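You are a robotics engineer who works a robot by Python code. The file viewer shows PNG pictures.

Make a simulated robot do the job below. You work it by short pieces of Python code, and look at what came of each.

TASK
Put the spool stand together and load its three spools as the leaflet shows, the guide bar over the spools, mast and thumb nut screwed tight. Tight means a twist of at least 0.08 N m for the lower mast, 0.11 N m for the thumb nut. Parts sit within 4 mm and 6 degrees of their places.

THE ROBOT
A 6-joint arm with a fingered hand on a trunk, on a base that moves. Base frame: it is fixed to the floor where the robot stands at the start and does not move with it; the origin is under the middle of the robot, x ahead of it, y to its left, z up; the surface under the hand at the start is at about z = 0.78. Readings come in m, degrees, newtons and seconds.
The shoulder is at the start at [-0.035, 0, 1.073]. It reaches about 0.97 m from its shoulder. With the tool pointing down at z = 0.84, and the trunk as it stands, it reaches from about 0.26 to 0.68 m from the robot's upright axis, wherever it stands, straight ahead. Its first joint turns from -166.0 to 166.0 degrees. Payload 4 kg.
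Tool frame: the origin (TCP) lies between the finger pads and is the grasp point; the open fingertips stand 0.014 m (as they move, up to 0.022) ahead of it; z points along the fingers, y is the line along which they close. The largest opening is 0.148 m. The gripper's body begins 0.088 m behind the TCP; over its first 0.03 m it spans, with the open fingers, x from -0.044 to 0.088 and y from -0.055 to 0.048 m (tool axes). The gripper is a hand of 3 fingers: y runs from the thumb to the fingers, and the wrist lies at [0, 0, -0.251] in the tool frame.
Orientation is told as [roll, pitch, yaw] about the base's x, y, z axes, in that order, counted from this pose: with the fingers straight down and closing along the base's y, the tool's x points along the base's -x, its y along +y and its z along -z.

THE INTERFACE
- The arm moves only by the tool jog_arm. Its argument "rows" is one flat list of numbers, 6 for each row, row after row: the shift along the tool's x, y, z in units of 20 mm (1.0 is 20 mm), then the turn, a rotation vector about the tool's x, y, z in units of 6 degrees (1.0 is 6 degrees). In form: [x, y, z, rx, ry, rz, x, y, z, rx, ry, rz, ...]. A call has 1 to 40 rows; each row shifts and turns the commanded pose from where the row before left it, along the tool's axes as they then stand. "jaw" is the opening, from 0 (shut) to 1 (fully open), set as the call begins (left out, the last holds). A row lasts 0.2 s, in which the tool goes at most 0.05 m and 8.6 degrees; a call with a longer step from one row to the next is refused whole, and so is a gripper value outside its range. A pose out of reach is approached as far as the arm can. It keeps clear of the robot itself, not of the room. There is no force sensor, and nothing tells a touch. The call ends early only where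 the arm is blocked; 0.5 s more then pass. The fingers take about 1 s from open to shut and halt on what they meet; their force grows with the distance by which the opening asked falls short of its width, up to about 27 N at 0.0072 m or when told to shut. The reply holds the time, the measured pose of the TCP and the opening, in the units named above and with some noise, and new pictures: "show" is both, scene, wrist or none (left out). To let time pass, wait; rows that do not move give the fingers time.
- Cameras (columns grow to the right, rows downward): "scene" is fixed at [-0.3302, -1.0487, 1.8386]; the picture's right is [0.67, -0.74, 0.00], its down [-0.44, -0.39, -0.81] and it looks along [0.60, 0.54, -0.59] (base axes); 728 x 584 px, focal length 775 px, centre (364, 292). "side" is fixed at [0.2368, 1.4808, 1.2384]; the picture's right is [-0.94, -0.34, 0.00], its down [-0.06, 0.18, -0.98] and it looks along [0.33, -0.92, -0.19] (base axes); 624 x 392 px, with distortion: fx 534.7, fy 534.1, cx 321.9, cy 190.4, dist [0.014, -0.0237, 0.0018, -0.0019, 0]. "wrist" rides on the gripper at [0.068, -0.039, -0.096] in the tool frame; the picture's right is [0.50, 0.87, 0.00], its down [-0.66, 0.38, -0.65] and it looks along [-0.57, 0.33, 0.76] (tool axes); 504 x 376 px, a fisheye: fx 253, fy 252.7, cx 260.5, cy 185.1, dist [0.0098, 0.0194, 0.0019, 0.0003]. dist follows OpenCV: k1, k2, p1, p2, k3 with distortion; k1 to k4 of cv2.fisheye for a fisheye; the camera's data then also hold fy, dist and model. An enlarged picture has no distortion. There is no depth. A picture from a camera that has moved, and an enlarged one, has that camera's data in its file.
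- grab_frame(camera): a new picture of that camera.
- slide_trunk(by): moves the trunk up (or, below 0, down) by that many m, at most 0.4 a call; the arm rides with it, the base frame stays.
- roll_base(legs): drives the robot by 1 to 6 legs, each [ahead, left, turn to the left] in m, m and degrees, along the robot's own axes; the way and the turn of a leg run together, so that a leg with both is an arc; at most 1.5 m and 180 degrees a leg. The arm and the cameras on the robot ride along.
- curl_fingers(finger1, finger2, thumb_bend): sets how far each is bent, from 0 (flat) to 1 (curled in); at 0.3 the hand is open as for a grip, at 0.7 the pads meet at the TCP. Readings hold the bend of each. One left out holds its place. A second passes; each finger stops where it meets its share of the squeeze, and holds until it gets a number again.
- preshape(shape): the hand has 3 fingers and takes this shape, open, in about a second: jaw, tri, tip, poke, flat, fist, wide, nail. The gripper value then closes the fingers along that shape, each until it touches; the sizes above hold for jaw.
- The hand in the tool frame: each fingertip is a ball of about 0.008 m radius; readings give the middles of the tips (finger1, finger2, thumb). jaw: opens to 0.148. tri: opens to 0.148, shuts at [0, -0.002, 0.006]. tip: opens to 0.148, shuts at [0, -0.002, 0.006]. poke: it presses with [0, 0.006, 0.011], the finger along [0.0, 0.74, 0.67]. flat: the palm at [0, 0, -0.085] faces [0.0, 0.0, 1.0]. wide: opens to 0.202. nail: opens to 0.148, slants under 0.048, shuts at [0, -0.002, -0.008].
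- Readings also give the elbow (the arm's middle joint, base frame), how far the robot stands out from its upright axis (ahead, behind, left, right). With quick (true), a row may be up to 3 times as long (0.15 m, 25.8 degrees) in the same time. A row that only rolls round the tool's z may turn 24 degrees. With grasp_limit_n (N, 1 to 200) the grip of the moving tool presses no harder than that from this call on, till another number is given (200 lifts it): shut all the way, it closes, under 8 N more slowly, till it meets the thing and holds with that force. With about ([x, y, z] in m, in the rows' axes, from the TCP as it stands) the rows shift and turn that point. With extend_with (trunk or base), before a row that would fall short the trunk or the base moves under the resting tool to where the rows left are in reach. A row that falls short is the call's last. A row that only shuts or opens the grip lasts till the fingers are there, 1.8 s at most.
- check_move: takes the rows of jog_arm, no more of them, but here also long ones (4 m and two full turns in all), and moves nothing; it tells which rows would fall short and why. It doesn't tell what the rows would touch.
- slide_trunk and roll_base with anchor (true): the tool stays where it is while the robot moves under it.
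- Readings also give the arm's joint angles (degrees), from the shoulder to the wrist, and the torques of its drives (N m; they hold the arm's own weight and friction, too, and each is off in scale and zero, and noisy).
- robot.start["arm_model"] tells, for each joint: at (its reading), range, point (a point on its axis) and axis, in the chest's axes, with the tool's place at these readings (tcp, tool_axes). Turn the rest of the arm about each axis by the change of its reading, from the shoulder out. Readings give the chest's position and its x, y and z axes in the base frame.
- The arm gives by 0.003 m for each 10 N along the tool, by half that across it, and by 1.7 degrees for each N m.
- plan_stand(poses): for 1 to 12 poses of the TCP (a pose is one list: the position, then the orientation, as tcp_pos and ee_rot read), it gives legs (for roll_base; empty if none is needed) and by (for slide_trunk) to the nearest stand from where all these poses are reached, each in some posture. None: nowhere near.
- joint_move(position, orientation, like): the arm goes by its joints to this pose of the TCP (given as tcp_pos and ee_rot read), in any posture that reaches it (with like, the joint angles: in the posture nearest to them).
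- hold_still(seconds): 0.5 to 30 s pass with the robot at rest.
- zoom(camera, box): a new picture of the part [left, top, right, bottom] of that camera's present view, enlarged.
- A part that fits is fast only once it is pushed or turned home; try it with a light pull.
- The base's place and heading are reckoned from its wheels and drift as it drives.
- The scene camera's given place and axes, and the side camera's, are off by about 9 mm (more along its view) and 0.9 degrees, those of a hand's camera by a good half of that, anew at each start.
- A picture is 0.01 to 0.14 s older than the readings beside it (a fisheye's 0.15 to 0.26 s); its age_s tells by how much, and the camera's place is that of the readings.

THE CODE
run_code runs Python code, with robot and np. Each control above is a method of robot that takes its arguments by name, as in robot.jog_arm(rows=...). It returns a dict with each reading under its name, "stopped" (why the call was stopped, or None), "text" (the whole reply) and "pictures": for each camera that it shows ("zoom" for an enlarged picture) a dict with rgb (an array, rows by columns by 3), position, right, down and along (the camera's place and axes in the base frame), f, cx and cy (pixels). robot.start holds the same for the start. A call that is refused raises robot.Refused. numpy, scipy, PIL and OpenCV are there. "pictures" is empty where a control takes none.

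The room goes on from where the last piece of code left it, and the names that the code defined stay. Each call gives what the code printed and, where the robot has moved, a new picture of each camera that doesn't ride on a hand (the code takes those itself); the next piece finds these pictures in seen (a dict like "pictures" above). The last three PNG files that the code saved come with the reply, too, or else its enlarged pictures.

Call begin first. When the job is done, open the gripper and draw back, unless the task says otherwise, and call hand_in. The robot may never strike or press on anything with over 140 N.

Request:
begin()

```text
The code runs in /workdir/runs/start0.
t: 0.0
tcp_pos: [0.3453, 0.0052, 1.0393]
ee_rot: [0.0, -0.1, 0.1]
opening: 0.1478
shape: jaw
bend: [0.3, 0.3, 0.3]
fingertips: [[0.0706, 0.0407, 0.0059], [-0.0715, 0.0406, 0.0058], [0.0003, -0.083, 0.0052]]
joint angles: [-0.7, -5.0, 0.0, 117.8, -0.1, 57.5, -89.2]
joint torques: [1.23, -9.75, -0.7, -5.68, 0.01, 0.01, -0.03]
elbow: [0.0345, -0.0006, 1.4422]
trunk travel left (down, up): [-0.225, 0.092]
robot x, y, heading: [0.0017, -0.0025, -0.1]
stands out: [0.428, 0.302, 0.357, 0.26]
chest position: [-0.0631, 0.0009, 1.0771]
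chest axes: [[0.9857, 0.0, -0.1686], [0.0, 1.0, 0.0], [0.1686, 0.0, 0.9857]]
at 0 s; pictures: scene, side
```

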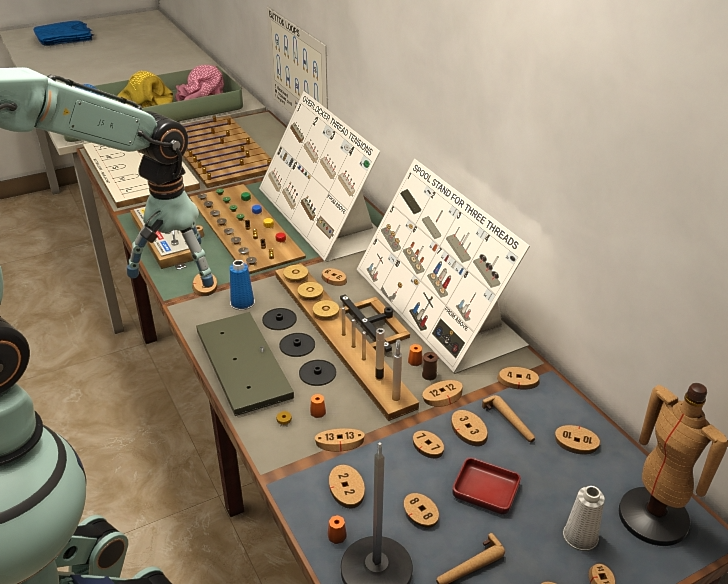

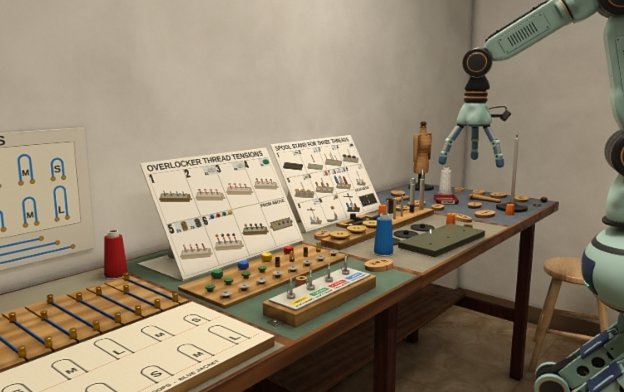

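```python
from PIL import Image
import cv2, json
print(robot.start.keys())
print(robot.start['arm_model'])
def save(p,name):
    Image.fromarray(np.asarray(p['rgb']).astype(np.uint8)).save(name)
r=robot.zoom(camera='scene',box=[350,150,540,380])
print({k:v for k,v in r['pictures']['zoom'].items() if k!='rgb'}, r['pictures']['zoom']['rgb'].shape)
save(r['pictures']['zoom'],'a.png')
r=robot.zoom(camera='scene',box=[180,240,460,450])
save(r['pictures']['zoom'],'b.png')
r=robot.grab_frame(camera='wrist')
print({k:v for k,v in r['pictures']['wrist'].items() if k!='rgb'})
save(r['pictures']['wrist'],'c.png')
```

```text
dict_keys(['stopped', 'text', 't', 'tcp_pos', 'ee_rot', 'opening', 'shape', 'bend', 'fingertips', 'joint angles', 'joint torques', 'elbow', 'trunk travel left (down, up)', 'robot x, y, heading', 'stands out', 'chest position', 'chest axes', 'pictures', 'arm_model'])
{'at': [-0.7, -5.02, 0.0, 117.8, -0.14, 57.51, -89.23], 'range': [[-164.0, 164.0], [-84.0, 118.0], [0.0, 0.0], [2.0, 147.0], [-164.0, 164.0], [-115.0, 115.0], [-172.0, 172.0]], 'point': [[0.03, 0.0, -0.1675], [0.03, 0.0, 0.0], [0.0202, -0.0001, 0.1119], [0.0351, 0.0001, 0.3763], [0.1518, 0.0015, 0.3685], [0.3685, 0.0042, 0.2775], [0.3803, 0.0042, 0.2085]], 'axis': [[0.0, 0.0, -1.0], [-0.0123, 0.9999, 0.0], [0.0, 0.0, 0.0], [-0.0123, 0.9999, 0.0], [0.9219, 0.0113, -0.3873], [-0.0133, 0.9999, -0.0023], [0.1686, -0.0001, -0.9857]], 'slides': [False, False, False, False, False, False, False], 'tcp': [0.4107, 0.0041, 0.0304], 'tool_axes': [[-0.9857, -0.0001, -0.1686], [0.0, 1.0, -0.0001], [0.1686, -0.0001, -0.9857]]}
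{'position': array([-0.3302, -1.0487,  1.8386]), 'right': array([ 0.6673, -0.7448,  0.    ]), 'down': array([-0.4377, -0.3921, -0.8091]), 'along': array([ 0.6027,  0.5399, -0.5876]), 'f': 1968.7, 'cx': 158.3, 'cy': 360.6, 'age_s': 0.118} (584, 728, 3)
{'position': array([ 0.2775, -0.0349,  1.1349]), 'right': array([-5.005e-01,  8.657e-01,  1.000e-04]), 'down': array([0.6547, 0.3785, 0.6542]), 'along': array([ 0.5662,  0.3276, -0.7563]), 'f': 253.0, 'cx': 260.5, 'cy': 185.1, 'fy': 252.7, 'dist': array([0.0098, 0.0194, 0.0019, 0.0003]), 'model': 'fisheye', 'age_s': 0.216}
at 0 s; pictures: a.png, b.png, c.png
```

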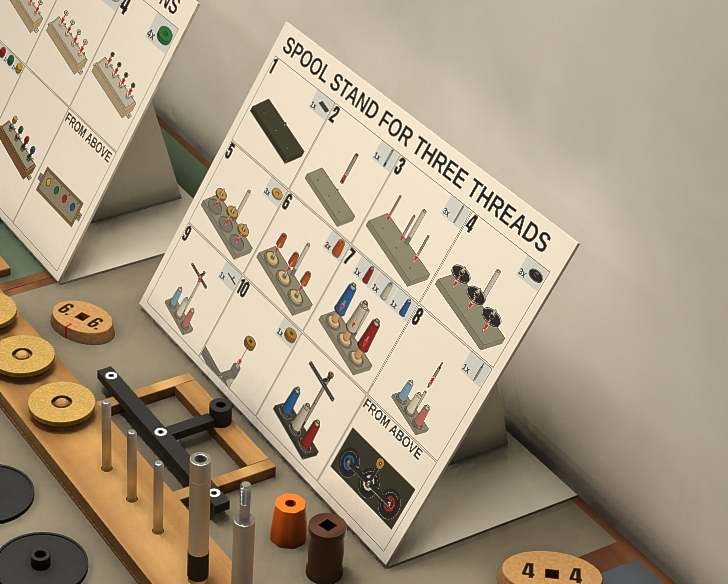

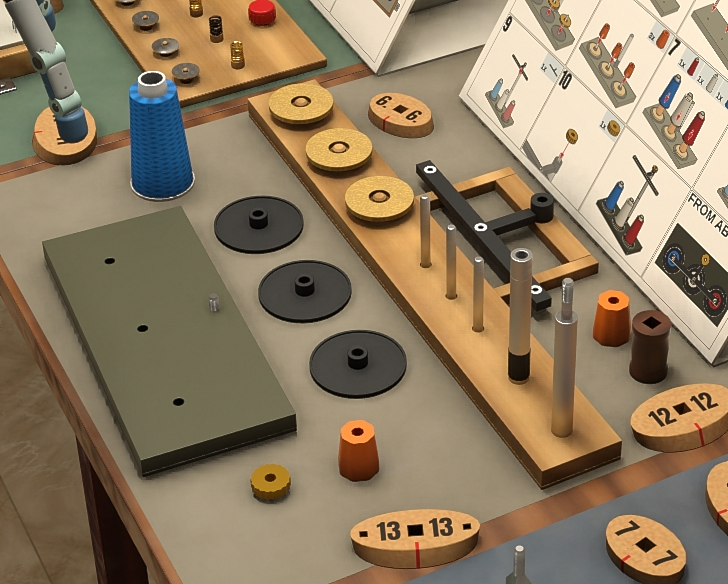

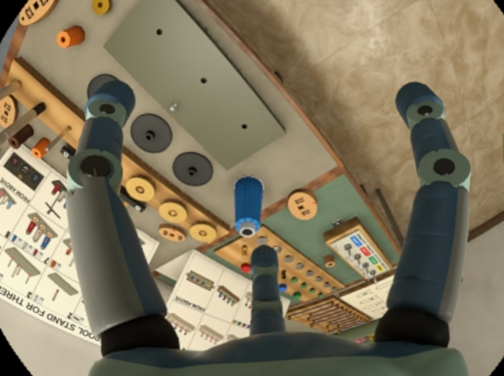

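```python
for n,b in zip('abc',[[385,160,485,260],[430,205,535,310],[350,230,450,330]]):
    r=robot.zoom(camera='scene',box=b)
    save(r['pictures']['zoom'],n+'.png')
```

```text
at 0 s; pictures: a.png, b.png, c.png
```

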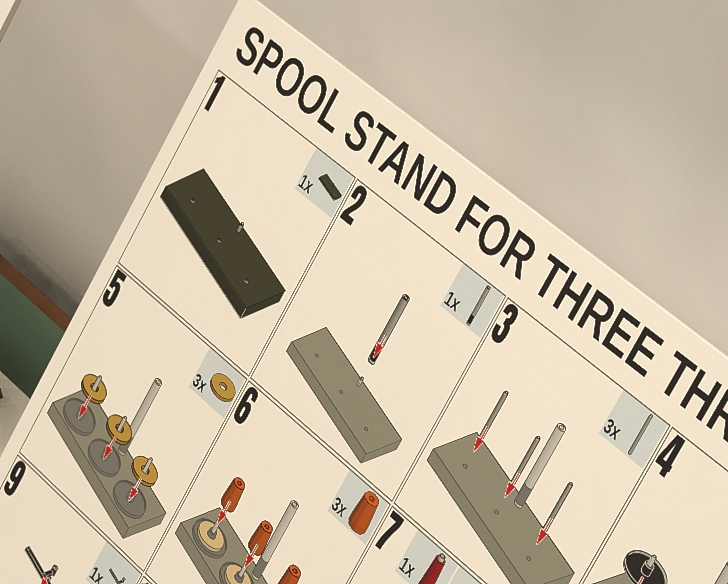

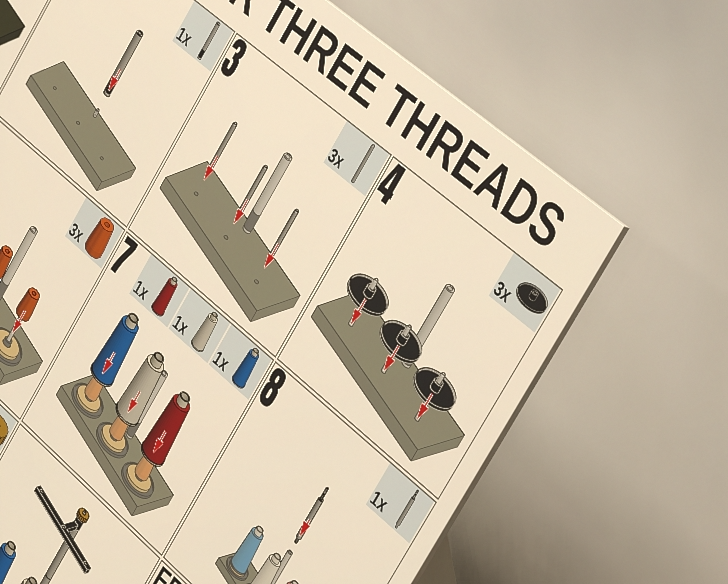

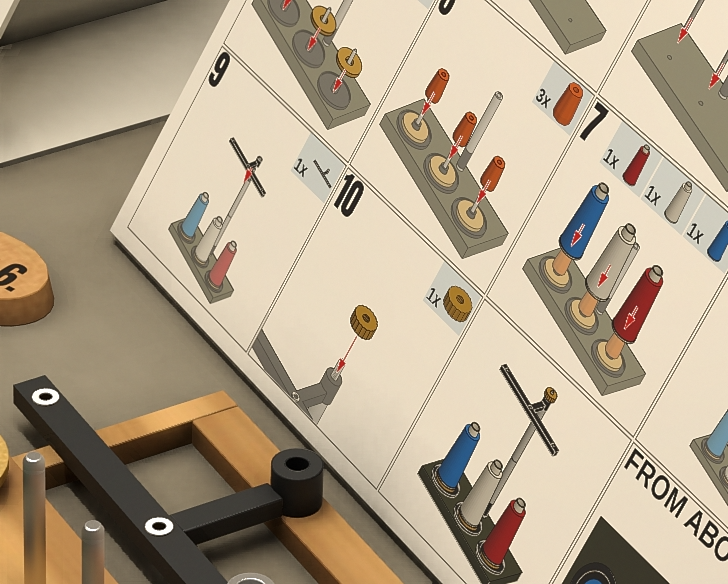

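```python
r=robot.zoom(camera='scene',box=[395,275,495,375]);save(r['pictures']['zoom'],'a.png')
r=robot.zoom(camera='side',box=[270,130,390,230]);save(r['pictures']['zoom'],'b.png')
r=robot.zoom(camera='side',box=[340,130,560,290]);save(r['pictures']['zoom'],'c.png')
```

```text
at 0 s; pictures: a.png, b.png, c.png
```

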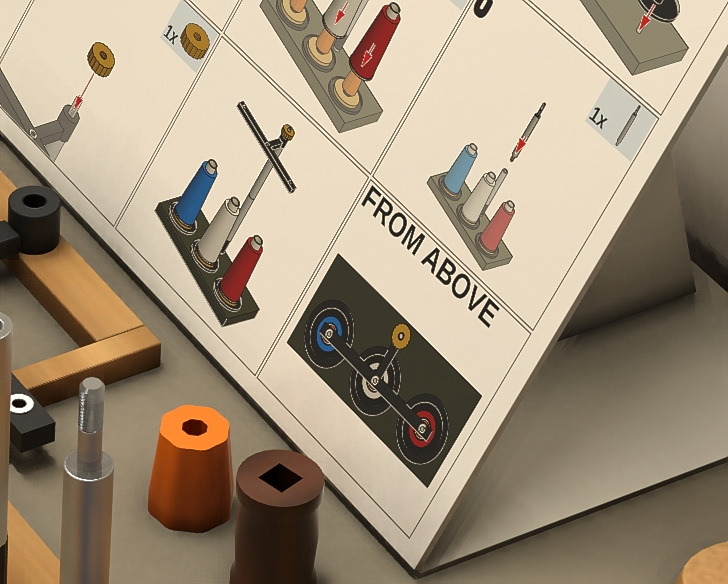

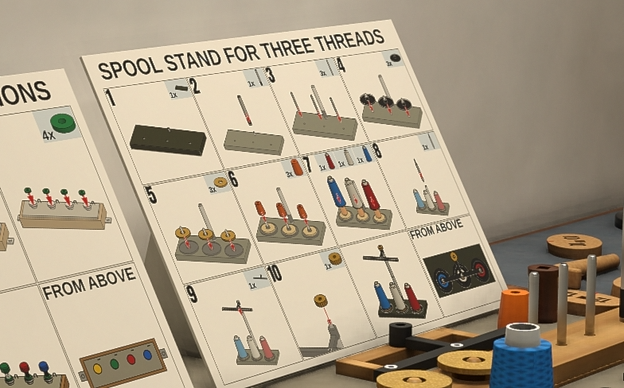

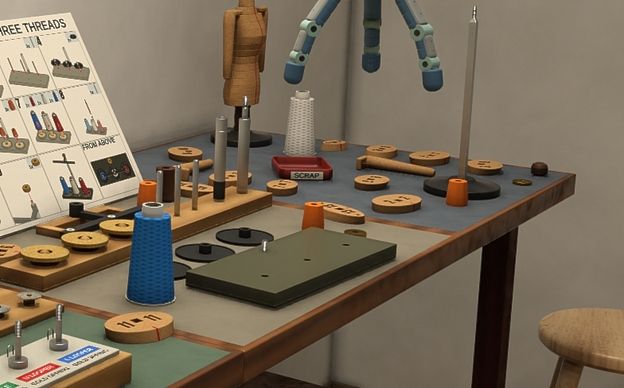

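```python
import time
from scipy.spatial.transform import Rotation as Rot
np.set_printoptions(precision=4,suppress=True,linewidth=160)
R0=np.diag([-1.,1,-1])
def Rof(e): return Rot.from_euler('xyz',e,degrees=True).as_matrix()@R0
def Eof(R): return Rot.from_matrix(R@R0.T).as_euler('xyz',degrees=True)
def ray(p,u,v):
    x=(u-p['cx'])/p['f']; y=(v-p['cy'])/p.get('fy',p['f'])
    if p.get('model')=='fisheye':
        x,y=cv2.fisheye.undistortPoints(np.array([[[x,y]]],float),np.eye(3),np.array(p['dist'],float))[0,0]
    elif p.get('dist') is not None:
        x,y=cv2.undistortPoints(np.array([[[x,y]]],float),np.eye(3),np.array(p['dist'],float))[0,0]
    d=x*np.array(p['right'])+y*np.array(p['down'])+np.array(p['along'])
    return d/np.linalg.norm(d)
def onz(p,u,v,z):
    d=ray(p,u,v); o=np.array(p['position']); return o+d*(z-o[2])/d[2]
def proj(p,X):
    d=np.array(X)-p['position']; c=np.array([d@p['right'],d@p['down'],d@p['along']])
    if p.get('model')=='fisheye':
        rr=np.hypot(c[0],c[1]); th=np.arctan2(rr,c[2]); k=p['dist']
        td=th*(1+k[0]*th**2+k[1]*th**4+k[2]*th**6+k[3]*th**8); x,y=c[0]/rr*td,c[1]/rr*td
    elif p.get('dist') is not None:
        x,y=cv2.projectPoints(c[None],np.zeros(3),np.zeros(3),np.eye(3),np.array(p['dist'],float))[0][0,0]
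    else: x,y=c[0]/c[2],c[1]/c[2]
    return np.array([p['cx']+p['f']*x,p['cy']+p.get('fy',p['f'])*y])
def tri(obs):
    A=np.zeros((3,3));b=np.zeros(3)
    for p,u,v in obs:
        d=ray(p,u,v);M=np.eye(3)-np.outer(d,d);A+=M;b+=M@p['position']
    X=np.linalg.solve(A,b)
    return X,[proj(p,X)-[u,v] for p,u,v in obs]
S=robot.start['pictures']['scene'];D=robot.start['pictures']['side']
for n,(u,v,z) in dict(stud=(262,350,.80),h1=(222,334,.80),h2=(235,358,.8),h3=(249,385,.8),blue=(243,303,.78),t1=(279,319,.785),t2=(297,344,.785),t3=(318,372,.785),nut=(284,418,.785),c1=(318,411,.78),c2=(415,361,.78),c3=(337,535,.78),white=(581,540,.78),lm=(380,377,.795),um=(396,398,.795),f1=(296,272,.8),f3=(326,309,.8),p1=(344,335,.795),p3=(364,358,.795),bar=(365,321,.8),hub=(388,311,.81),pole=(377,565,.79)).items():
    print(n,onz(S,u,v,z))
print('red',onz(D,116,275,.78), 'blue',onz(D,384,253,.78))
for i in range(5):
    r=robot.grab_frame(camera='wrist'); print({k:r[k] for k in r if k not in('pictures','text')} if i==0 else r['pictures']['wrist']['position'])
print(r['text'])
```

```text
stud [ 0.4424 -0.0735  0.8   ]
h1 [0.4211 0.0288 0.8   ]
h2 [ 0.3887 -0.0513  0.8   ]
h3 [ 0.3543 -0.1334  0.8   ]
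blue [0.5398 0.1009 0.78  ]
t1 [ 0.5498 -0.0086  0.785 ]
t2 [ 0.5163 -0.1     0.785 ]
t3 [ 0.483  -0.1952  0.785 ]
nut [ 0.3478 -0.2384  0.785 ]
c1 [ 0.4074 -0.2695  0.78  ]
c2 [ 0.645  -0.3169  0.78  ]
c3 [ 0.2264 -0.4913  0.78  ]
white [ 0.4821 -0.791   0.78  ]
lm [ 0.547  -0.3056  0.795 ]
um [ 0.5224 -0.3678  0.795 ]
f1 [0.6878 0.079  0.8   ]
f3 [ 0.6313 -0.0745  0.8   ]
p1 [ 0.5958 -0.162   0.795 ]
p3 [ 0.5687 -0.2435  0.795 ]
bar [ 0.6568 -0.1674  0.8   ]
hub [ 0.7072 -0.1898  0.81  ]
pole [ 0.2224 -0.5808  0.79  ]
red [1.148  0.4618 0.78  ] blue [0.5635 0.0627 0.78  ]
{'stopped': None, 'taken': ''}
[ 0.2775 -0.0349  1.1349]
[ 0.2775 -0.0349  1.1349]
[ 0.2775 -0.0349  1.1349]
[ 0.2775 -0.0349  1.1349]
taken
at 0 s; pictures: none, as the robot has not moved
```

```python
L=[]
t0=time.time()
for i in range(12):
    r=robot.hold_still(seconds=0.5); L.append(list(r['tcp_pos'])+list(r['ee_rot'])+list(r['joint torques'])+list(r['joint angles'])+[r['opening']])
L=np.array(L);print(L.mean(0));print(L.std(0)); print(time.time()-t0)
print(r['text']); print({k:r[k] for k in r if k not in('pictures','text')})
r=robot.zoom(camera='side',box=[60,190,200,300]);save(r['pictures']['zoom'],'a.png')
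r=robot.zoom(camera='scene',box=[300,400,640,584]);save(r['pictures']['zoom'],'b.png')
```

```text
[  0.3453   0.0052   1.0393   0.      -0.1      0.1      1.3317  -9.7042  -0.655   -5.6542  -0.0342   0.0267  -0.0275  -0.7     -5.       0.     117.8
  -0.1     57.5    -89.2      0.1478]
[0.     0.     0.     0.     0.     0.     0.0529 0.0864 0.0632 0.0661 0.0086 0.0149 0.0101 0.     0.     0.     0.     0.     0.     0.     0.    ]
3.168827533721924
t: 6.1
tcp_pos: [0.3453, 0.0052, 1.0393]
ee_rot: [0.0, -0.1, 0.1]
opening: 0.1478
shape: jaw
bend: [0.3, 0.3, 0.3]
fingertips: [[0.0706, 0.0407, 0.0059], [-0.0715, 0.0406, 0.0058], [0.0003, -0.083, 0.0052]]
joint angles: [-0.7, -5.0, 0.0, 117.8, -0.1, 57.5, -89.2]
joint torques: [1.39, -9.77, -0.58, -5.53, -0.04, 0.05, -0.03]
elbow: [0.0345, -0.0006, 1.4422]
trunk travel left (down, up): [-0.225, 0.092]
robot x, y, heading: [0.0017, -0.0025, -0.1]
stands out: [0.428, 0.302, 0.357, 0.26]
chest position: [-0.0631, 0.0009, 1.0771]
chest axes: [[0.9857, 0.0, -0.1686], [0.0, 1.0, 0.0], [0.1686, 0.0, 0.9857]]
{'stopped': None, 't': 6.1, 'tcp_pos': [0.3453, 0.0052, 1.0393], 'ee_rot': [0.0, -0.1, 0.1], 'opening': 0.1478, 'shape': 'jaw', 'bend': [0.3, 0.3, 0.3], 'fingertips': [[0.0706, 0.0407, 0.0059], [-0.0715, 0.0406, 0.0058], [0.0003, -0.083, 0.0052]], 'joint angles': [-0.7, -5.0, 0.0, 117.8, -0.1, 57.5, -89.2], 'joint torques': [1.39, -9.77, -0.58, -5.53, -0.04, 0.05, -0.03], 'elbow': [0.0345, -0.0006, 1.4422], 'trunk travel left (down, up)': [-0.225, 0.092], 'robot x, y, heading': [0.0017, -0.0025, -0.1], 'stands out': [0.428, 0.302, 0.357, 0.26], 'chest position': [-0.0631, 0.0009, 1.0771], 'chest axes': [[0.9857, 0.0, -0.1686], [0.0, 1.0, 0.0], [0.1686, 0.0, 0.9857]]}
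at 6 s; pictures: scene, side, a.png, b.png
```

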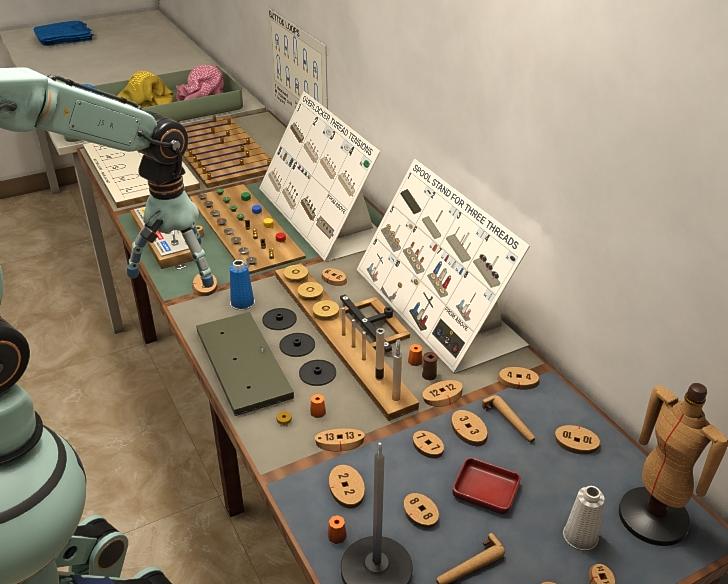

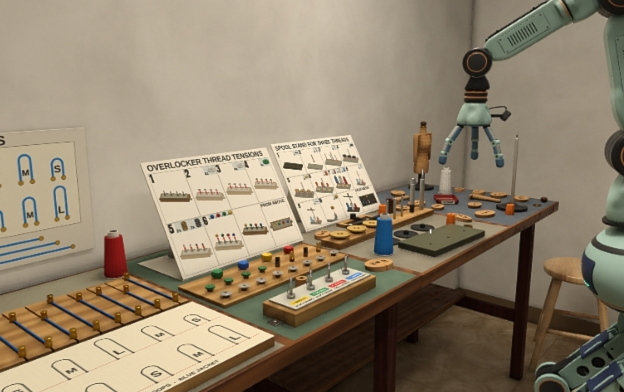

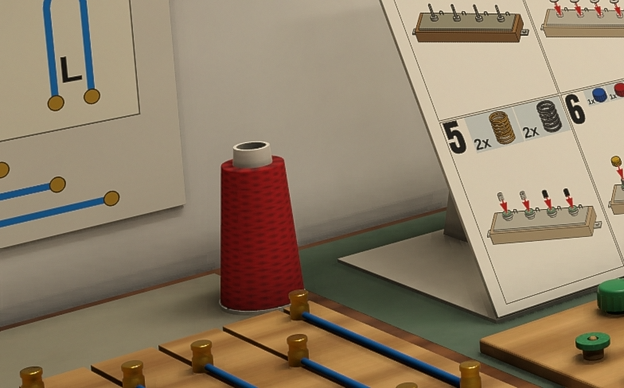

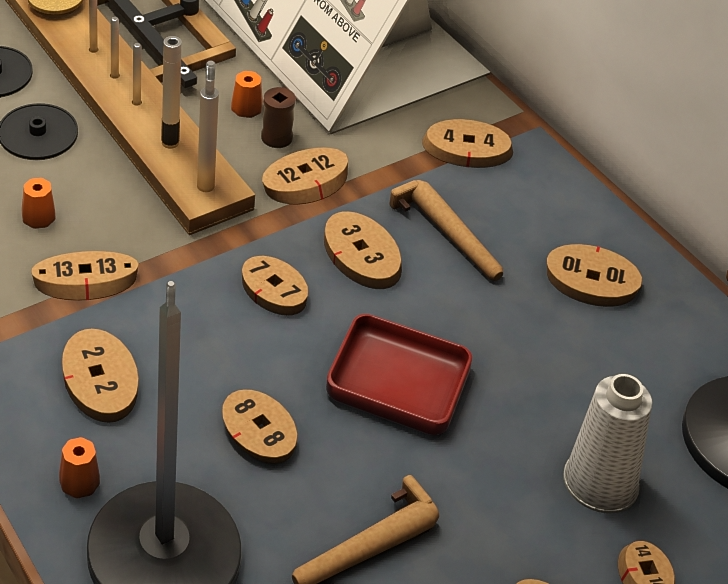

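```python
class St: pass
st=St(); st.P=np.array(r0:=robot.start['tcp_pos']); st.R=Rof(robot.start['ee_rot']); st.r=robot.start; st.log=[]
def upd(r):
    st.r=r; st.log.append({k:r[k] for k in r if k not in('pictures','text')})
    if r.get('stopped'): print('STOPPED:',r['stopped'])
    return r
def meas(): return np.array(st.r['tcp_pos']),Rof(st.r['ee_rot'])
def sync(): st.P,st.R=meas()
def mkrows(P0,Ra,P1,Rb,v=0.03,w=7,n=None):
    rv=Rot.from_matrix(Ra.T@Rb).as_rotvec(); ang=np.degrees(np.linalg.norm(rv))
    if n is None: n=max(1,int(np.ceil(max(np.linalg.norm(P1-P0)/v,ang/w)-1e-9)))
    rows=[];R=Ra.copy()
    for i in range(n):
        rows.append(list(R.T@(P1-P0)/n/0.02)+list(np.degrees(rv)/n/6)); R=R@Rot.from_rotvec(rv/n).as_matrix()
    return rows
def jog(rows,**kw):
    r=None
    for i in range(0,len(rows),40):
        ch=rows[i:i+40]
        r=upd(robot.jog_arm(rows=[float(x) for row in ch for x in row],**kw))
        for row in ch:
            st.P=st.P+st.R@np.array(row[:3])*0.02; st.R=st.R@Rot.from_rotvec(np.radians(np.array(row[3:])*6)).as_matrix()
        if r.get('stopped'):
            print(r['text']); sync(); raise RuntimeError('stopped')
    return r
def yawR(y): return Rof([0,0,y])
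def curyaw():
    return -(st.r['joint angles'][0]+st.r['joint angles'][6]+89.9)+st.r['robot x, y, heading'][2]
def go(P=None,R=None,yaw=None,v=0.03,w=7,n=None,pad=0,**kw):
    P=st.P.copy() if P is None else np.array(P,float)
    if yaw is not None:
        # unwrapped yaw
        y0=Eof(st.R)[2]; y0+=360*round((curyaw()-y0)/360)
        k=max(1,int(np.ceil(abs(yaw-y0)/120))); rows=[];Pa=st.P.copy();Ra=st.R.copy()
        for i in range(1,k+1):
            Pb=st.P+(P-st.P)*i/k; Rb=yawR(y0+(yaw-y0)*i/k)
            rows+=mkrows(Pa,Ra,Pb,Rb,v,w,n); Pa,Ra=Pb,Rb
    else:
        rows=mkrows(st.P,st.R,P,st.R if R is None else R,v,w,n)
    return jog(rows+[[0]*6]*pad,**kw)
def rep(s=''):
    r=st.r;P,R=meas()
    print(s,'P',P,'E',r['ee_rot'],'err mm',np.round((P-st.P)*1000,1),'deg',np.round(np.degrees(Rot.from_matrix(st.R.T@R).as_rotvec()),1),'op',r['opening'],'tq',r['joint torques'],'j',r['joint angles'])
def wr(name=None):
    p=robot.grab_frame(camera='wrist')['pictures']['wrist']; p['tcp']=meas()
    if name: save(p,name)
    return p
def zm(cam,box,name=None):
    p=robot.zoom(camera=cam,box=[float(b) for b in box])['pictures']['zoom']; p['tcp']=meas()
    if name: save(p,name)
    return p
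go([0.40,-0.06,1.0],yaw=-52); rep()
upd(robot.hold_still(seconds=0.5)); rep()
w=wr('a.png')
z=zm('wrist',[130,60,390,260],'b.png');print({k:v for k,v in z.items() if k!='rgb'},z['rgb'].shape)
print({k:v for k,v in w.items() if k!='rgb'})
```

```text
P [ 0.4013 -0.061   1.0001] E [-0.1, 0.2, -52.3] err mm [ 1.3 -1.   0.1] deg [0.1 0.2 0.3] op 0.1478 tq [1.23, -13.63, -0.61, -5.13, -0.05, -0.04, -0.05] j [8.8, 6.1, 0.0, 110.2, 1.9, 54.3, -47.6]
 P [ 0.4008 -0.0606  1.0001] E [-0.1, 0.2, -52.1] err mm [ 0.8 -0.6  0.1] deg [0.1 0.2 0.1] op 0.1478 tq [1.57, -13.25, -0.68, -5.34, -0.01, -0.01, -0.06] j [8.8, 6.1, 0.0, 110.3, 1.9, 54.2, -47.7]
{'position': array([ 0.3276, -0.0321,  1.0977]), 'right': array([0.3761, 0.9266, 0.0021]), 'down': array([ 0.702 , -0.2864,  0.652 ]), 'along': array([ 0.6047, -0.2436, -0.7583]), 'f': 410.1, 'cx': 252.9, 'cy': 304.7, 'age_s': 0.214, 'tcp': (array([ 0.4008, -0.0606,  1.0001]), array([[-0.6143,  0.7891, -0.0035],
       [ 0.7891,  0.6143,  0.0017],
       [ 0.0035, -0.0017, -1.    ]]))} (504, 504, 3)
{'position': array([ 0.3276, -0.0321,  1.0977]), 'right': array([0.3761, 0.9266, 0.0021]), 'down': array([ 0.702 , -0.2864,  0.652 ]), 'along': array([ 0.6047, -0.2436, -0.7583]), 'f': 253.0, 'cx': 260.5, 'cy': 185.1, 'fy': 252.7, 'dist': array([0.0098, 0.0194, 0.0019, 0.0003]), 'model': 'fisheye', 'age_s': 0.214, 'tcp': (array([ 0.4008, -0.0606,  1.0001]), array([[-0.6143,  0.7891, -0.0035],
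       [ 0.7891,  0.6143,  0.0017],
       [ 0.0035, -0.0017, -1.    ]]))}
at 9 s; pictures: scene, side, a.png, b.png
```

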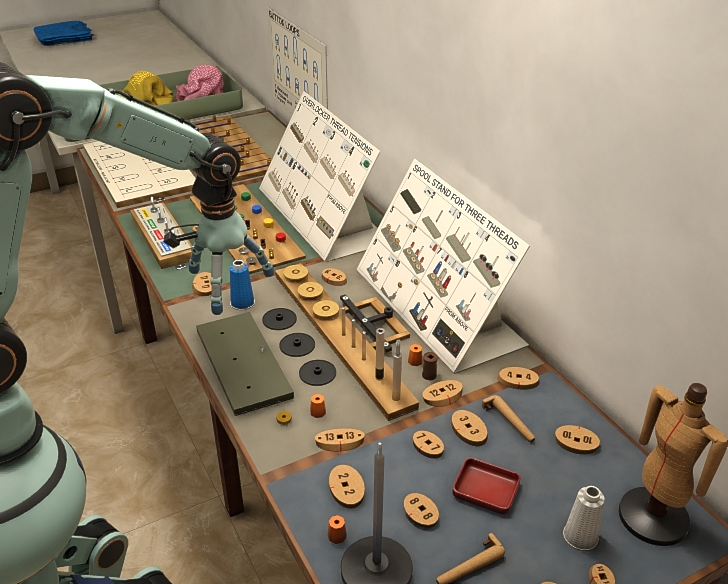

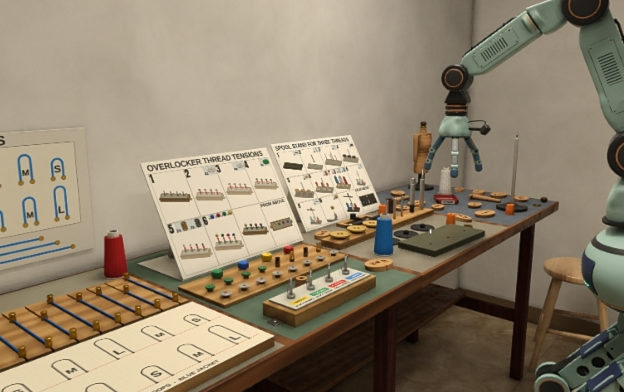

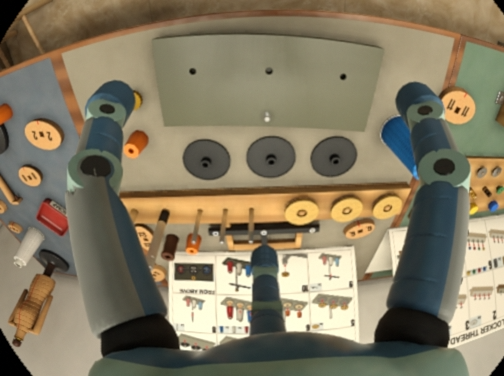

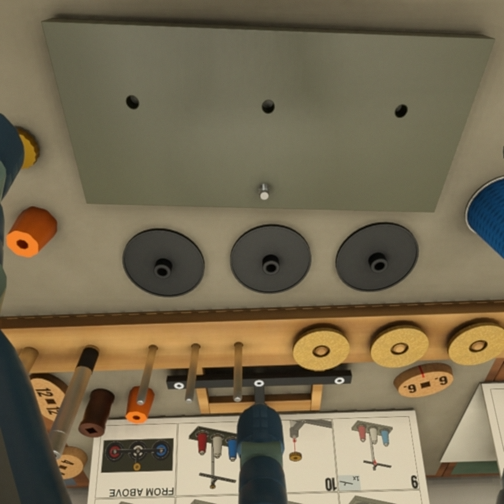

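```python
CAL=dict(t=np.zeros(3),r=np.zeros(3))
def fix(p,cal=None):
    cal=cal or CAL
    q=dict(p); C=np.array([p['right'],p['down'],p['along']]).T
    U,_,Vt=np.linalg.svd(C);C=U@Vt
    q['position']=np.array(p['position'])+C@cal['t']; C2=C@Rot.from_rotvec(cal['r']).as_matrix()
    q['right'],q['down'],q['along']=C2.T; q['raw']=p
    return q
def W(name=None): return fix(wr(name))
def look(X,half=42,name=None,w=None):
    w=w or W(); u,v=proj(w,X)
    u=np.clip(u,half,504-half);v=np.clip(v,half,376-half)
    return fix(zm('wrist',[u-half,v-half,u+half,v+half],name))
def darkblob(p,X,rad=60,dbg=None):
    g=cv2.cvtColor(np.asarray(p['rgb']).astype(np.uint8),cv2.COLOR_RGB2GRAY).astype(float)
    g=cv2.GaussianBlur(g,(0,0),1.0)
    u,v=proj(p,X); u=int(u);v=int(v)
    x0,y0=max(0,u-rad),max(0,v-rad); sub=g[y0:v+rad,x0:u+rad]
    if sub.size<100: return None
    bg=np.median(sub); th=bg*0.68
    n,lab,stt,c=cv2.connectedComponentsWithStats((sub<th).astype(np.uint8))
    best=None
    for i in range(1,n):
        x,y,ww,hh,a=stt[i]
        if a<60 or x==0 or y==0 or x+ww>=sub.shape[1] or y+hh>=sub.shape[0]: continue
        if best is None or a>stt[best][4]: best=i
    if best is None: return None
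    cs,_=cv2.findContours((lab==best).astype(np.uint8),cv2.RETR_EXTERNAL,cv2.CHAIN_APPROX_NONE)
    e=cv2.fitEllipse(cv2.convexHull(cs[0]) if len(cv2.convexHull(cs[0]))>=5 else cs[0])
    m=cv2.moments(cv2.convexHull(cs[0]))
    return m['m10']/m['m00']+x0,m['m01']/m['m00']+y0,e[1]
def mont(ims,name,cols=4,size=None):
    ims=[np.asarray(i['rgb'] if isinstance(i,dict) else i).astype(np.uint8) for i in ims]
    if size: ims=[cv2.resize(i,(size,int(size*i.shape[0]/i.shape[1])),interpolation=cv2.INTER_AREA) for i in ims]
    h=max(i.shape[0] for i in ims);w=max(i.shape[1] for i in ims);rows=(len(ims)+cols-1)//cols
    M=np.zeros((rows*h,min(cols,len(ims))*w,3),np.uint8)
    for k,i in enumerate(ims): M[k//cols*h:k//cols*h+i.shape[0],k%cols*w:k%cols*w+i.shape[1]]=i
    Image.fromarray(M).save(name)
H=[onz(z,401,110,.8),onz(z,268,106,.8),onz(z,132,102,.8)];print(H)
views=[];dbg=[]
def calview():
    upd(robot.hold_still(seconds=0.8)); w=W(); rep()
    for k,h in enumerate(H):
        u,v=proj(w,h)
        if not(30<u<474 and 15<v<300): continue
        p=look(h,w=w); b=darkblob(p,h,rad=130)
        im=np.asarray(p['rgb']).copy()
        if b:
            views.append((p['raw'],k,b[0],b[1],b[2])); cv2.drawMarker(im,(int(b[0]),int(b[1])),(255,0,0),0,20,1)
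        dbg.append(im)
calview()
for P,y in [([.42,-.06,.92],-52),([.39,-.05,.92],0),([.39,-.05,.92],55),([.39,-.05,.97],20),([.39,-.05,.92],-110),([.39,-.05,.92],-170),([.39,-.05,.92],-232)]:
    go(P,yaw=y); calview()
mont(dbg,'a.png',cols=6,size=220)
```

```text
[array([0.4412, 0.0312, 0.8   ]), array([ 0.4048, -0.0517,  0.8   ]), array([ 0.368 , -0.1354,  0.8   ])]
 P [ 0.4008 -0.0606  1.0001] E [-0.1, 0.2, -52.1] err mm [ 0.8 -0.6  0.1] deg [0.1 0.2 0.1] op 0.1478 tq [1.55, -12.83, -0.71, -5.52, -0.02, 0.07, -0.03] j [8.8, 6.1, 0.0, 110.3, 1.9, 54.2, -47.7]
 P [ 0.42   -0.0624  0.9185] E [-0.1, 0.2, -52.1] err mm [ 0.  -2.4 -1.5] deg [0.1 0.2 0.1] op 0.1478 tq [1.74, -15.17, -0.57, -4.74, -0.02, 0.04, -0.03] j [8.2, 15.7, 0.0, 111.3, 2.1, 43.6, -47.5]
 P [ 0.3897 -0.0513  0.9192] E [0.0, -0.2, -0.3] err mm [-0.3 -1.3 -0.8] deg [ 0.  -0.2  0.3] op 0.1478 tq [1.55, -13.82, -0.69, -4.54, -0.04, 0.01, -0.02] j [7.3, 11.9, 0.0, 117.7, 1.9, 40.7, -98.3]
 P [ 0.3911 -0.0507  0.9192] E [0.1, -0.1, 55.0] err mm [ 1.1 -0.7 -0.8] deg [-0.1 -0.1 -0. ] op 0.1478 tq [1.57, -14.05, -0.71, -4.47, -0.05, -0.03, -0.02] j [7.2, 12.1, 0.0, 117.4, 1.9, 40.9, -153.6]
 P [ 0.39   -0.0528  0.9691] E [-0.2, 0.3, 20.1] err mm [-0.  -2.8 -0.9] deg [ 0.2  0.3 -0.1] op 0.1478 tq [1.53, -12.99, -0.74, -5.03, -0.03, -0.03, -0.05] j [7.3, 7.2, 0.0, 114.6, 1.1, 48.7, -118.0]
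 P [ 0.3901 -0.0519  0.9197] E [-0.3, 0.2, -109.8] err mm [ 0.1 -1.9 -0.3] deg [ 0.3  0.2 -0.2] op 0.1478 tq [1.62, -13.88, -0.86, -4.47, 0.01, 0.03, -0.06] j [7.4, 12.0, 0.0, 117.5, 2.3, 41.1, 10.8]
 P [ 0.3908 -0.0516  0.9188] E [0.1, -0.3, -170.0] err mm [ 0.8 -1.6 -1.2] deg [-0.1 -0.3 -0. ] op 0.1478 tq [1.57, -14.0, -0.58, -4.58, 0.04, -0.01, -0.05] j [7.2, 12.2, 0.0, 117.3, 1.6, 41.1, 71.7]
 P [ 0.3894 -0.0513  0.92  ] E [0.1, 0.0, 128.0] err mm [-0.6 -1.3  0. ] deg [-0.1  0.  -0. ] op 0.1478 tq [1.62, -13.81, -0.69, -4.6, -0.01, -0.03, -0.05] j [7.2, 12.0, 0.0, 117.6, 1.7, 40.8, 133.7]
at 30 s; pictures: scene, side, a.png
```

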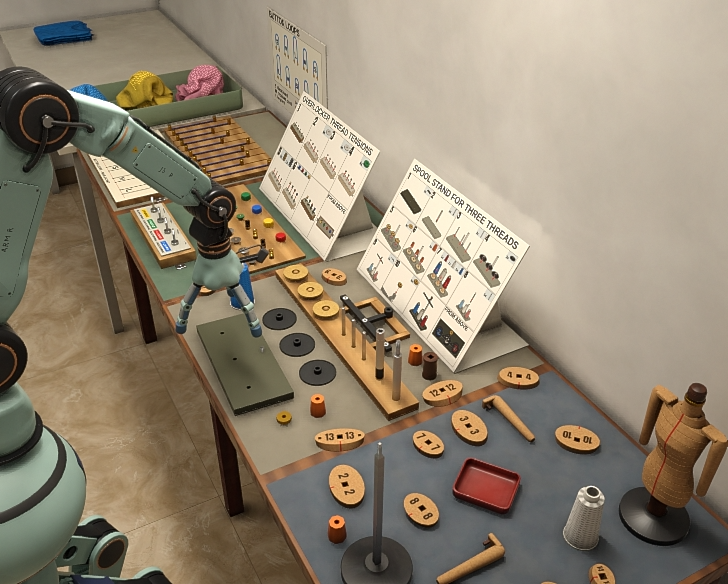

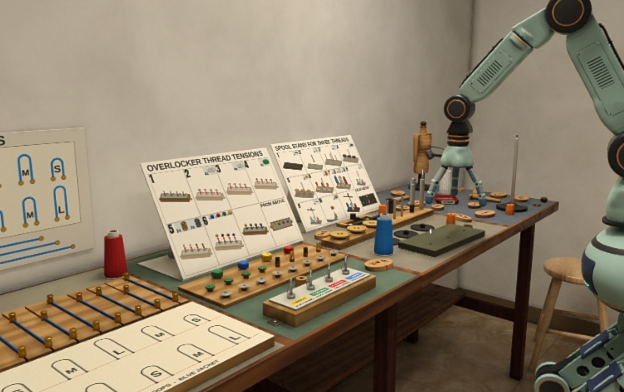

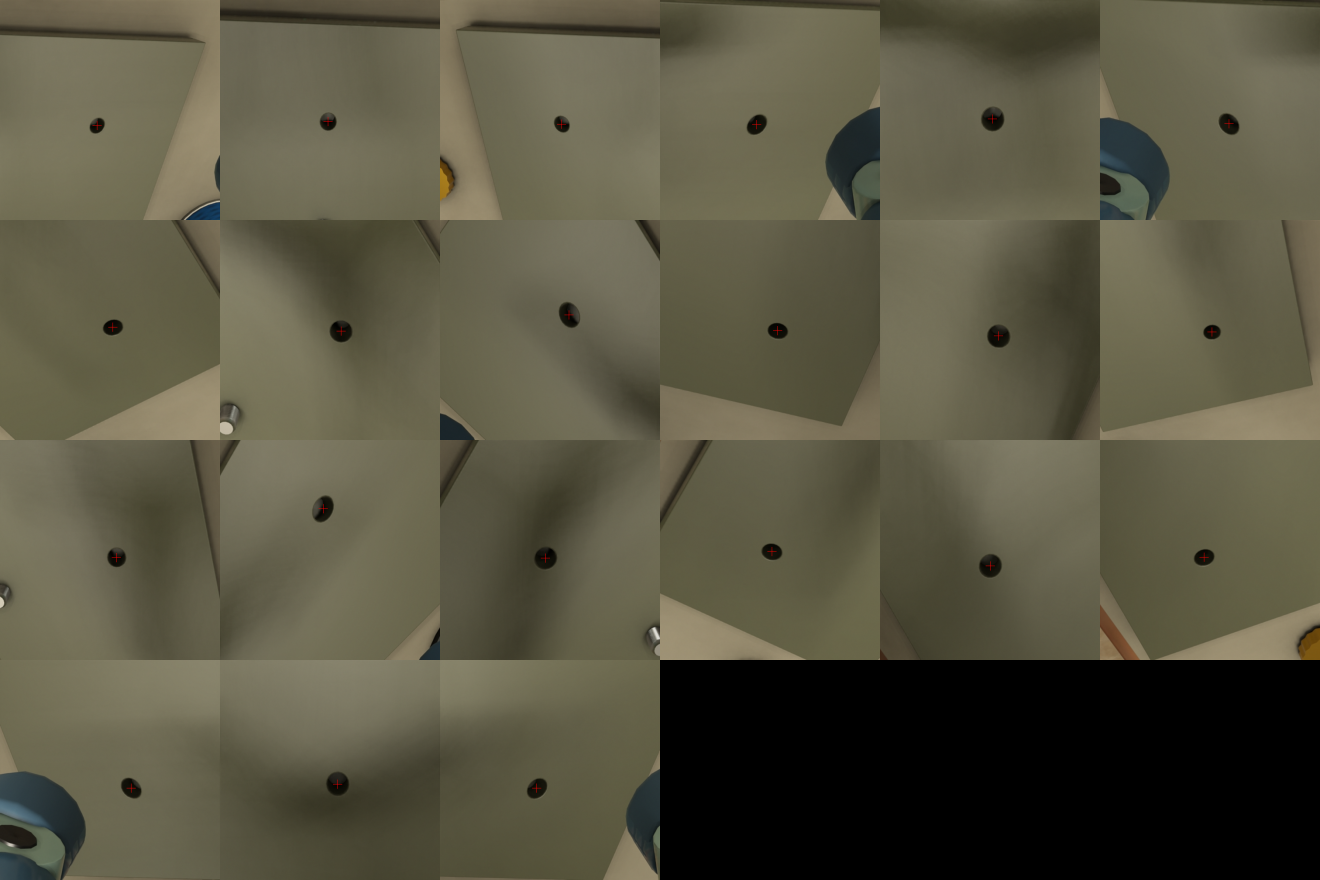

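```python
from scipy.optimize import least_squares
def solve(pr=True):
    def res(x):
        cal=dict(t=x[:3],r=x[3:6]);out=[]
        for p,k,u,v,_ in views:
            q=fix(p,cal);X=x[6+3*k:9+3*k];d=ray(q,u,v);e=X-q['position'];out+=list((e-d*(d@e))*1000)
        return np.r_[out,x[:3]/0.005*0.5,x[3:6]/0.01*0.5]
    s=least_squares(res,np.r_[np.zeros(6),np.ravel(H)],x_scale=0.001)
    cov=np.linalg.inv(s.jac.T@s.jac)*np.mean(s.fun**2)
    print('t',s.x[:3]*1000,'r',np.degrees(s.x[3:6]),'sd',np.sqrt(np.diag(cov))[:9]*1000);Hh=s.x[6:].reshape(3,3);print(Hh,np.linalg.norm(np.diff(Hh,axis=0),axis=1))
    if pr: print(np.round(s.fun[:-6].reshape(-1,9),2) if len(views)%3==0 else np.round(s.fun[:-6].reshape(-1,3),2))
    return s
s=solve()
go([.39,-.05,.94],yaw=-52)
dbg=[]
for ax,a in [((0,1,0),-22),((1,0,0),22),((1,0,0),-22),((0.38,0.92,0),15)]:
    go([.39,-.05,.94],R=Rot.from_rotvec(np.radians(a)*np.array(ax)).as_matrix()@yawR(-52)); calview()
go([.39,-.05,.94],R=yawR(-52))
mont(dbg,'a.png',cols=6,size=220)
s=solve()
```

```text
t [-4.885  -0.7162 -1.9975] r [ 0.3786  0.7821 -0.006 ] sd [0.8841 2.9107 3.3263 2.771  4.7863 5.0127 0.6876 0.7032 4.5535]
[[ 0.4417  0.0352  0.7893]
 [ 0.4036 -0.052   0.7904]
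 [ 0.3656 -0.1384  0.7911]] [0.0952 0.0944]
[[-0.12  0.59  0.09 -0.22 -0.03 -0.06 -0.47 -0.26  0.02]
 [-0.24 -0.18 -0.16 -0.24 -0.24 -0.05 -0.43 -0.06 -0.02]
 [ 0.95 -0.83  0.03  1.   -0.79  0.21  0.95 -0.15  0.22]
 [-1.21  0.21 -0.14 -1.34  0.49  0.08  0.34  0.68  0.48]
 [-0.03  0.32  0.07 -0.14 -0.02 -0.04  0.35 -0.08  0.08]
 [ 0.32  0.1  -0.08  0.38  0.72 -0.26  0.02  0.57 -0.37]
 [ 0.42 -0.45 -0.27  0.11 -0.4  -0.07 -0.39 -0.2   0.22]]
 P [ 0.3895 -0.0502  0.9399] E [17.3, -13.4, -54.0] err mm [-0.5 -0.2 -0.1] deg [ 0.3 -0.  -0.1] op 0.1478 tq [1.55, -10.11, -0.67, -4.46, 0.03, -0.3, -0.03] j [9.1, 0.9, 0.0, 134.4, 18.8, 14.2, -64.1]
 P [ 0.3902 -0.0514  0.9407] E [13.9, 17.0, -50.3] err mm [ 0.2 -1.4  0.7] deg [-0.1 -0.3  0.3] op 0.1478 tq [1.99, -14.77, -0.7, -4.33, 0.24, 0.25, -0.02] j [19.7, 14.5, 0.0, 113.4, 29.8, 54.4, -77.4]
 P [ 0.3902 -0.052   0.9406] E [-14.1, -17.1, -50.2] err mm [ 0.2 -2.   0.6] deg [0.2 0.1 0.3] op 0.1478 tq [1.29, -13.85, -0.73, -4.46, -0.22, 0.23, -0.07] j [-6.0, 11.8, 0.0, 117.4, -31.4, 48.3, -9.2]
 P [ 0.3904 -0.0496  0.9401] E [-7.4, 12.8, -53.0] err mm [0.4 0.4 0.1] deg [-0.1 -0.1  0.2] op 0.1478 tq [1.54, -16.1, -0.8, -4.86, 0.02, 0.31, -0.02] j [9.2, 18.1, 0.0, 104.3, 5.6, 62.3, -50.4]
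t [-4.4281  4.9972 -4.0658] r [0.8608 0.3573 0.747 ] sd [0.9781 0.931  1.2249 3.4278 3.7223 2.9928 0.5822 0.7919 1.4337]
[[ 0.4423  0.0334  0.7965]
 [ 0.4035 -0.0522  0.7988]
 [ 0.365  -0.1368  0.7992]] [0.094  0.0929]
[[-0.36 -0.04 -0.14  0.07 -0.38  0.04  0.03 -0.34  0.11]
 [-0.93 -0.4  -0.52 -0.5  -0.46 -0.1  -0.65 -0.31  0.08]
 [ 0.97 -0.63  0.16  1.32 -0.61  0.36  1.2  -0.01  0.22]
 [-1.17  0.44  0.03 -1.24  0.66  0.13  0.49  0.76  0.58]
 [ 0.34  0.53  0.19 -0.31  0.11 -0.09  0.72 -0.24  0.18]
 [ 0.75 -0.37  0.24  0.5   0.47 -0.21  0.18  0.15 -0.16]
 [ 0.52 -0.61 -0.34  0.1  -0.5  -0.08 -0.12 -0.3   0.13]
 [-0.82 -0.18 -0.68  0.09 -0.13  0.07  0.22  0.11  0.03]
 [-0.13 -0.68 -0.33  0.09 -0.44  0.01 -0.4  -0.09 -0.05]
 [ 3.05  0.5   1.65 -0.68  0.32 -0.35 -0.4   0.03 -0.1 ]
 [-1.29  0.73 -0.3  -0.81  0.79 -0.24 -0.81  1.12 -0.5 ]]
at 46 s; pictures: scene, side, a.png
```

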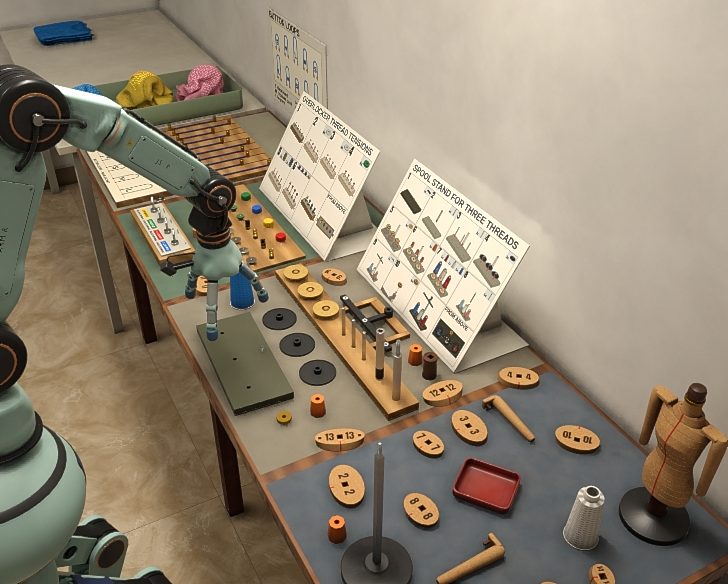

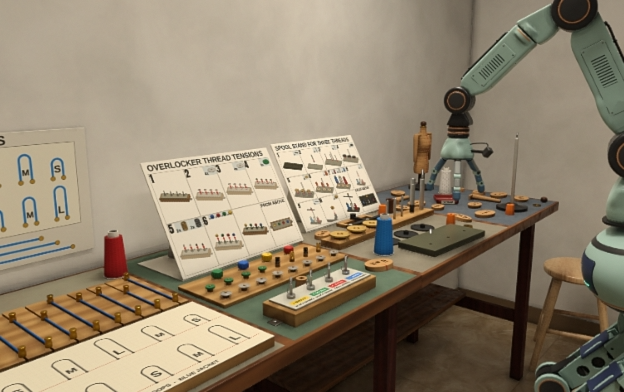

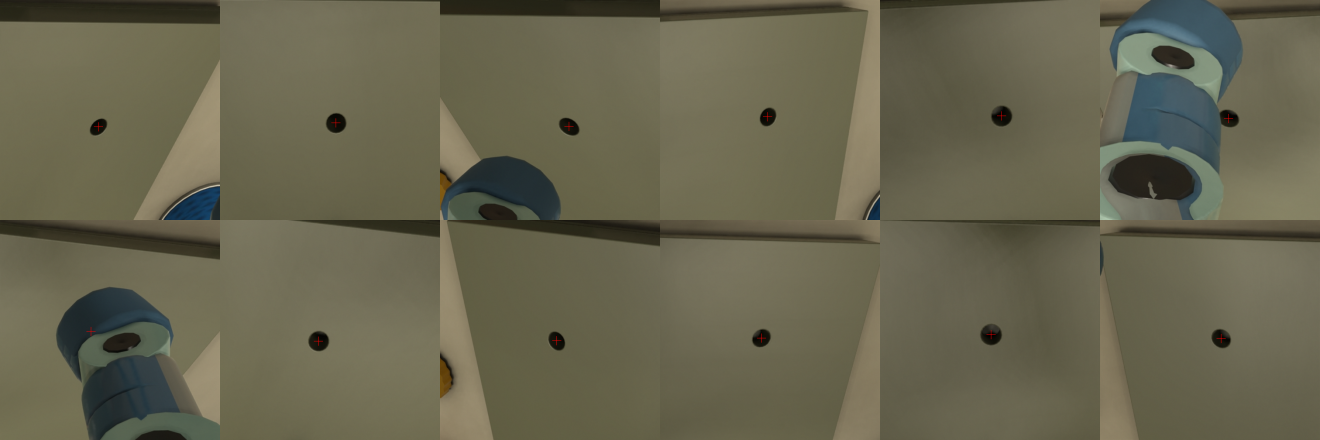

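```python
cmds=[([.40,-.06,1.0],yawR(-52))]+[(P,yawR(y)) for P,y in [([.42,-.06,.92],-52),([.39,-.05,.92],0),([.39,-.05,.92],55),([.39,-.05,.97],20),([.39,-.05,.92],-110),([.39,-.05,.92],-170),([.39,-.05,.92],-232)]]+[([.39,-.05,.94],Rot.from_rotvec(np.radians(a)*np.array(ax)).as_matrix()@yawR(-52)) for ax,a in [((0,1,0),-22),((1,0,0),22),((1,0,0),-22),((0.38,0.92,0),15)]]
tc=[];Rc=[];vid=[];keys=[]
for p,k,u,v,_ in views:
    P,R=p['tcp'];key=tuple(P)
    if key not in keys: keys.append(key)
    vid.append(keys.index(key))
    tc.append(R.T@(p['position']-P));Rc.append(R.T@np.array([p['right'],p['down'],p['along']]).T)
print(len(keys),np.mean(tc,0),np.std(tc,0)); TC0=np.mean(tc,0); RC0=Rot.from_matrix(Rc).mean().as_matrix();print(RC0)
print(vid,[v[1] for v in views])
for i,key in enumerate(keys): print(i,key)
```

```text
12 [ 0.0683 -0.0394 -0.097 ] [0.0009 0.0009 0.0008]
[[ 0.4999 -0.6553 -0.5663]
 [ 0.8661  0.3776  0.3276]
 [-0.0008 -0.6543  0.7563]]
[0, 0, 0, 1, 1, 1, 2, 2, 2, 3, 3, 4, 4, 5, 5, 5, 6, 6, 7, 7, 7, 8, 8, 8, 9, 9, 9, 10, 10, 10, 11, 11, 11] [0, 1, 2, 0, 1, 2, 0, 1, 2, 0, 1, 0, 1, 0, 1, 2, 1, 2, 0, 1, 2, 0, 1, 2, 0, 1, 2, 0, 1, 2, 0, 1, 2]
0 (np.float64(0.4008), np.float64(-0.0606), np.float64(1.0001))
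1 (np.float64(0.42), np.float64(-0.0624), np.float64(0.9185))
2 (np.float64(0.3897), np.float64(-0.0513), np.float64(0.9192))
3 (np.float64(0.3911), np.float64(-0.0507), np.float64(0.9192))
4 (np.float64(0.39), np.float64(-0.0528), np.float64(0.9691))
5 (np.float64(0.3901), np.float64(-0.0519), np.float64(0.9197))
6 (np.float64(0.3908), np.float64(-0.0516), np.float64(0.9188))
7 (np.float64(0.3894), np.float64(-0.0513), np.float64(0.92))
8 (np.float64(0.3895), np.float64(-0.0502), np.float64(0.9399))
9 (np.float64(0.3902), np.float64(-0.0514), np.float64(0.9407))
10 (np.float64(0.3902), np.float64(-0.052), np.float64(0.9406))
11 (np.float64(0.3904), np.float64(-0.0496), np.float64(0.9401))
at 46 s; pictures: none, as the robot has not moved
```

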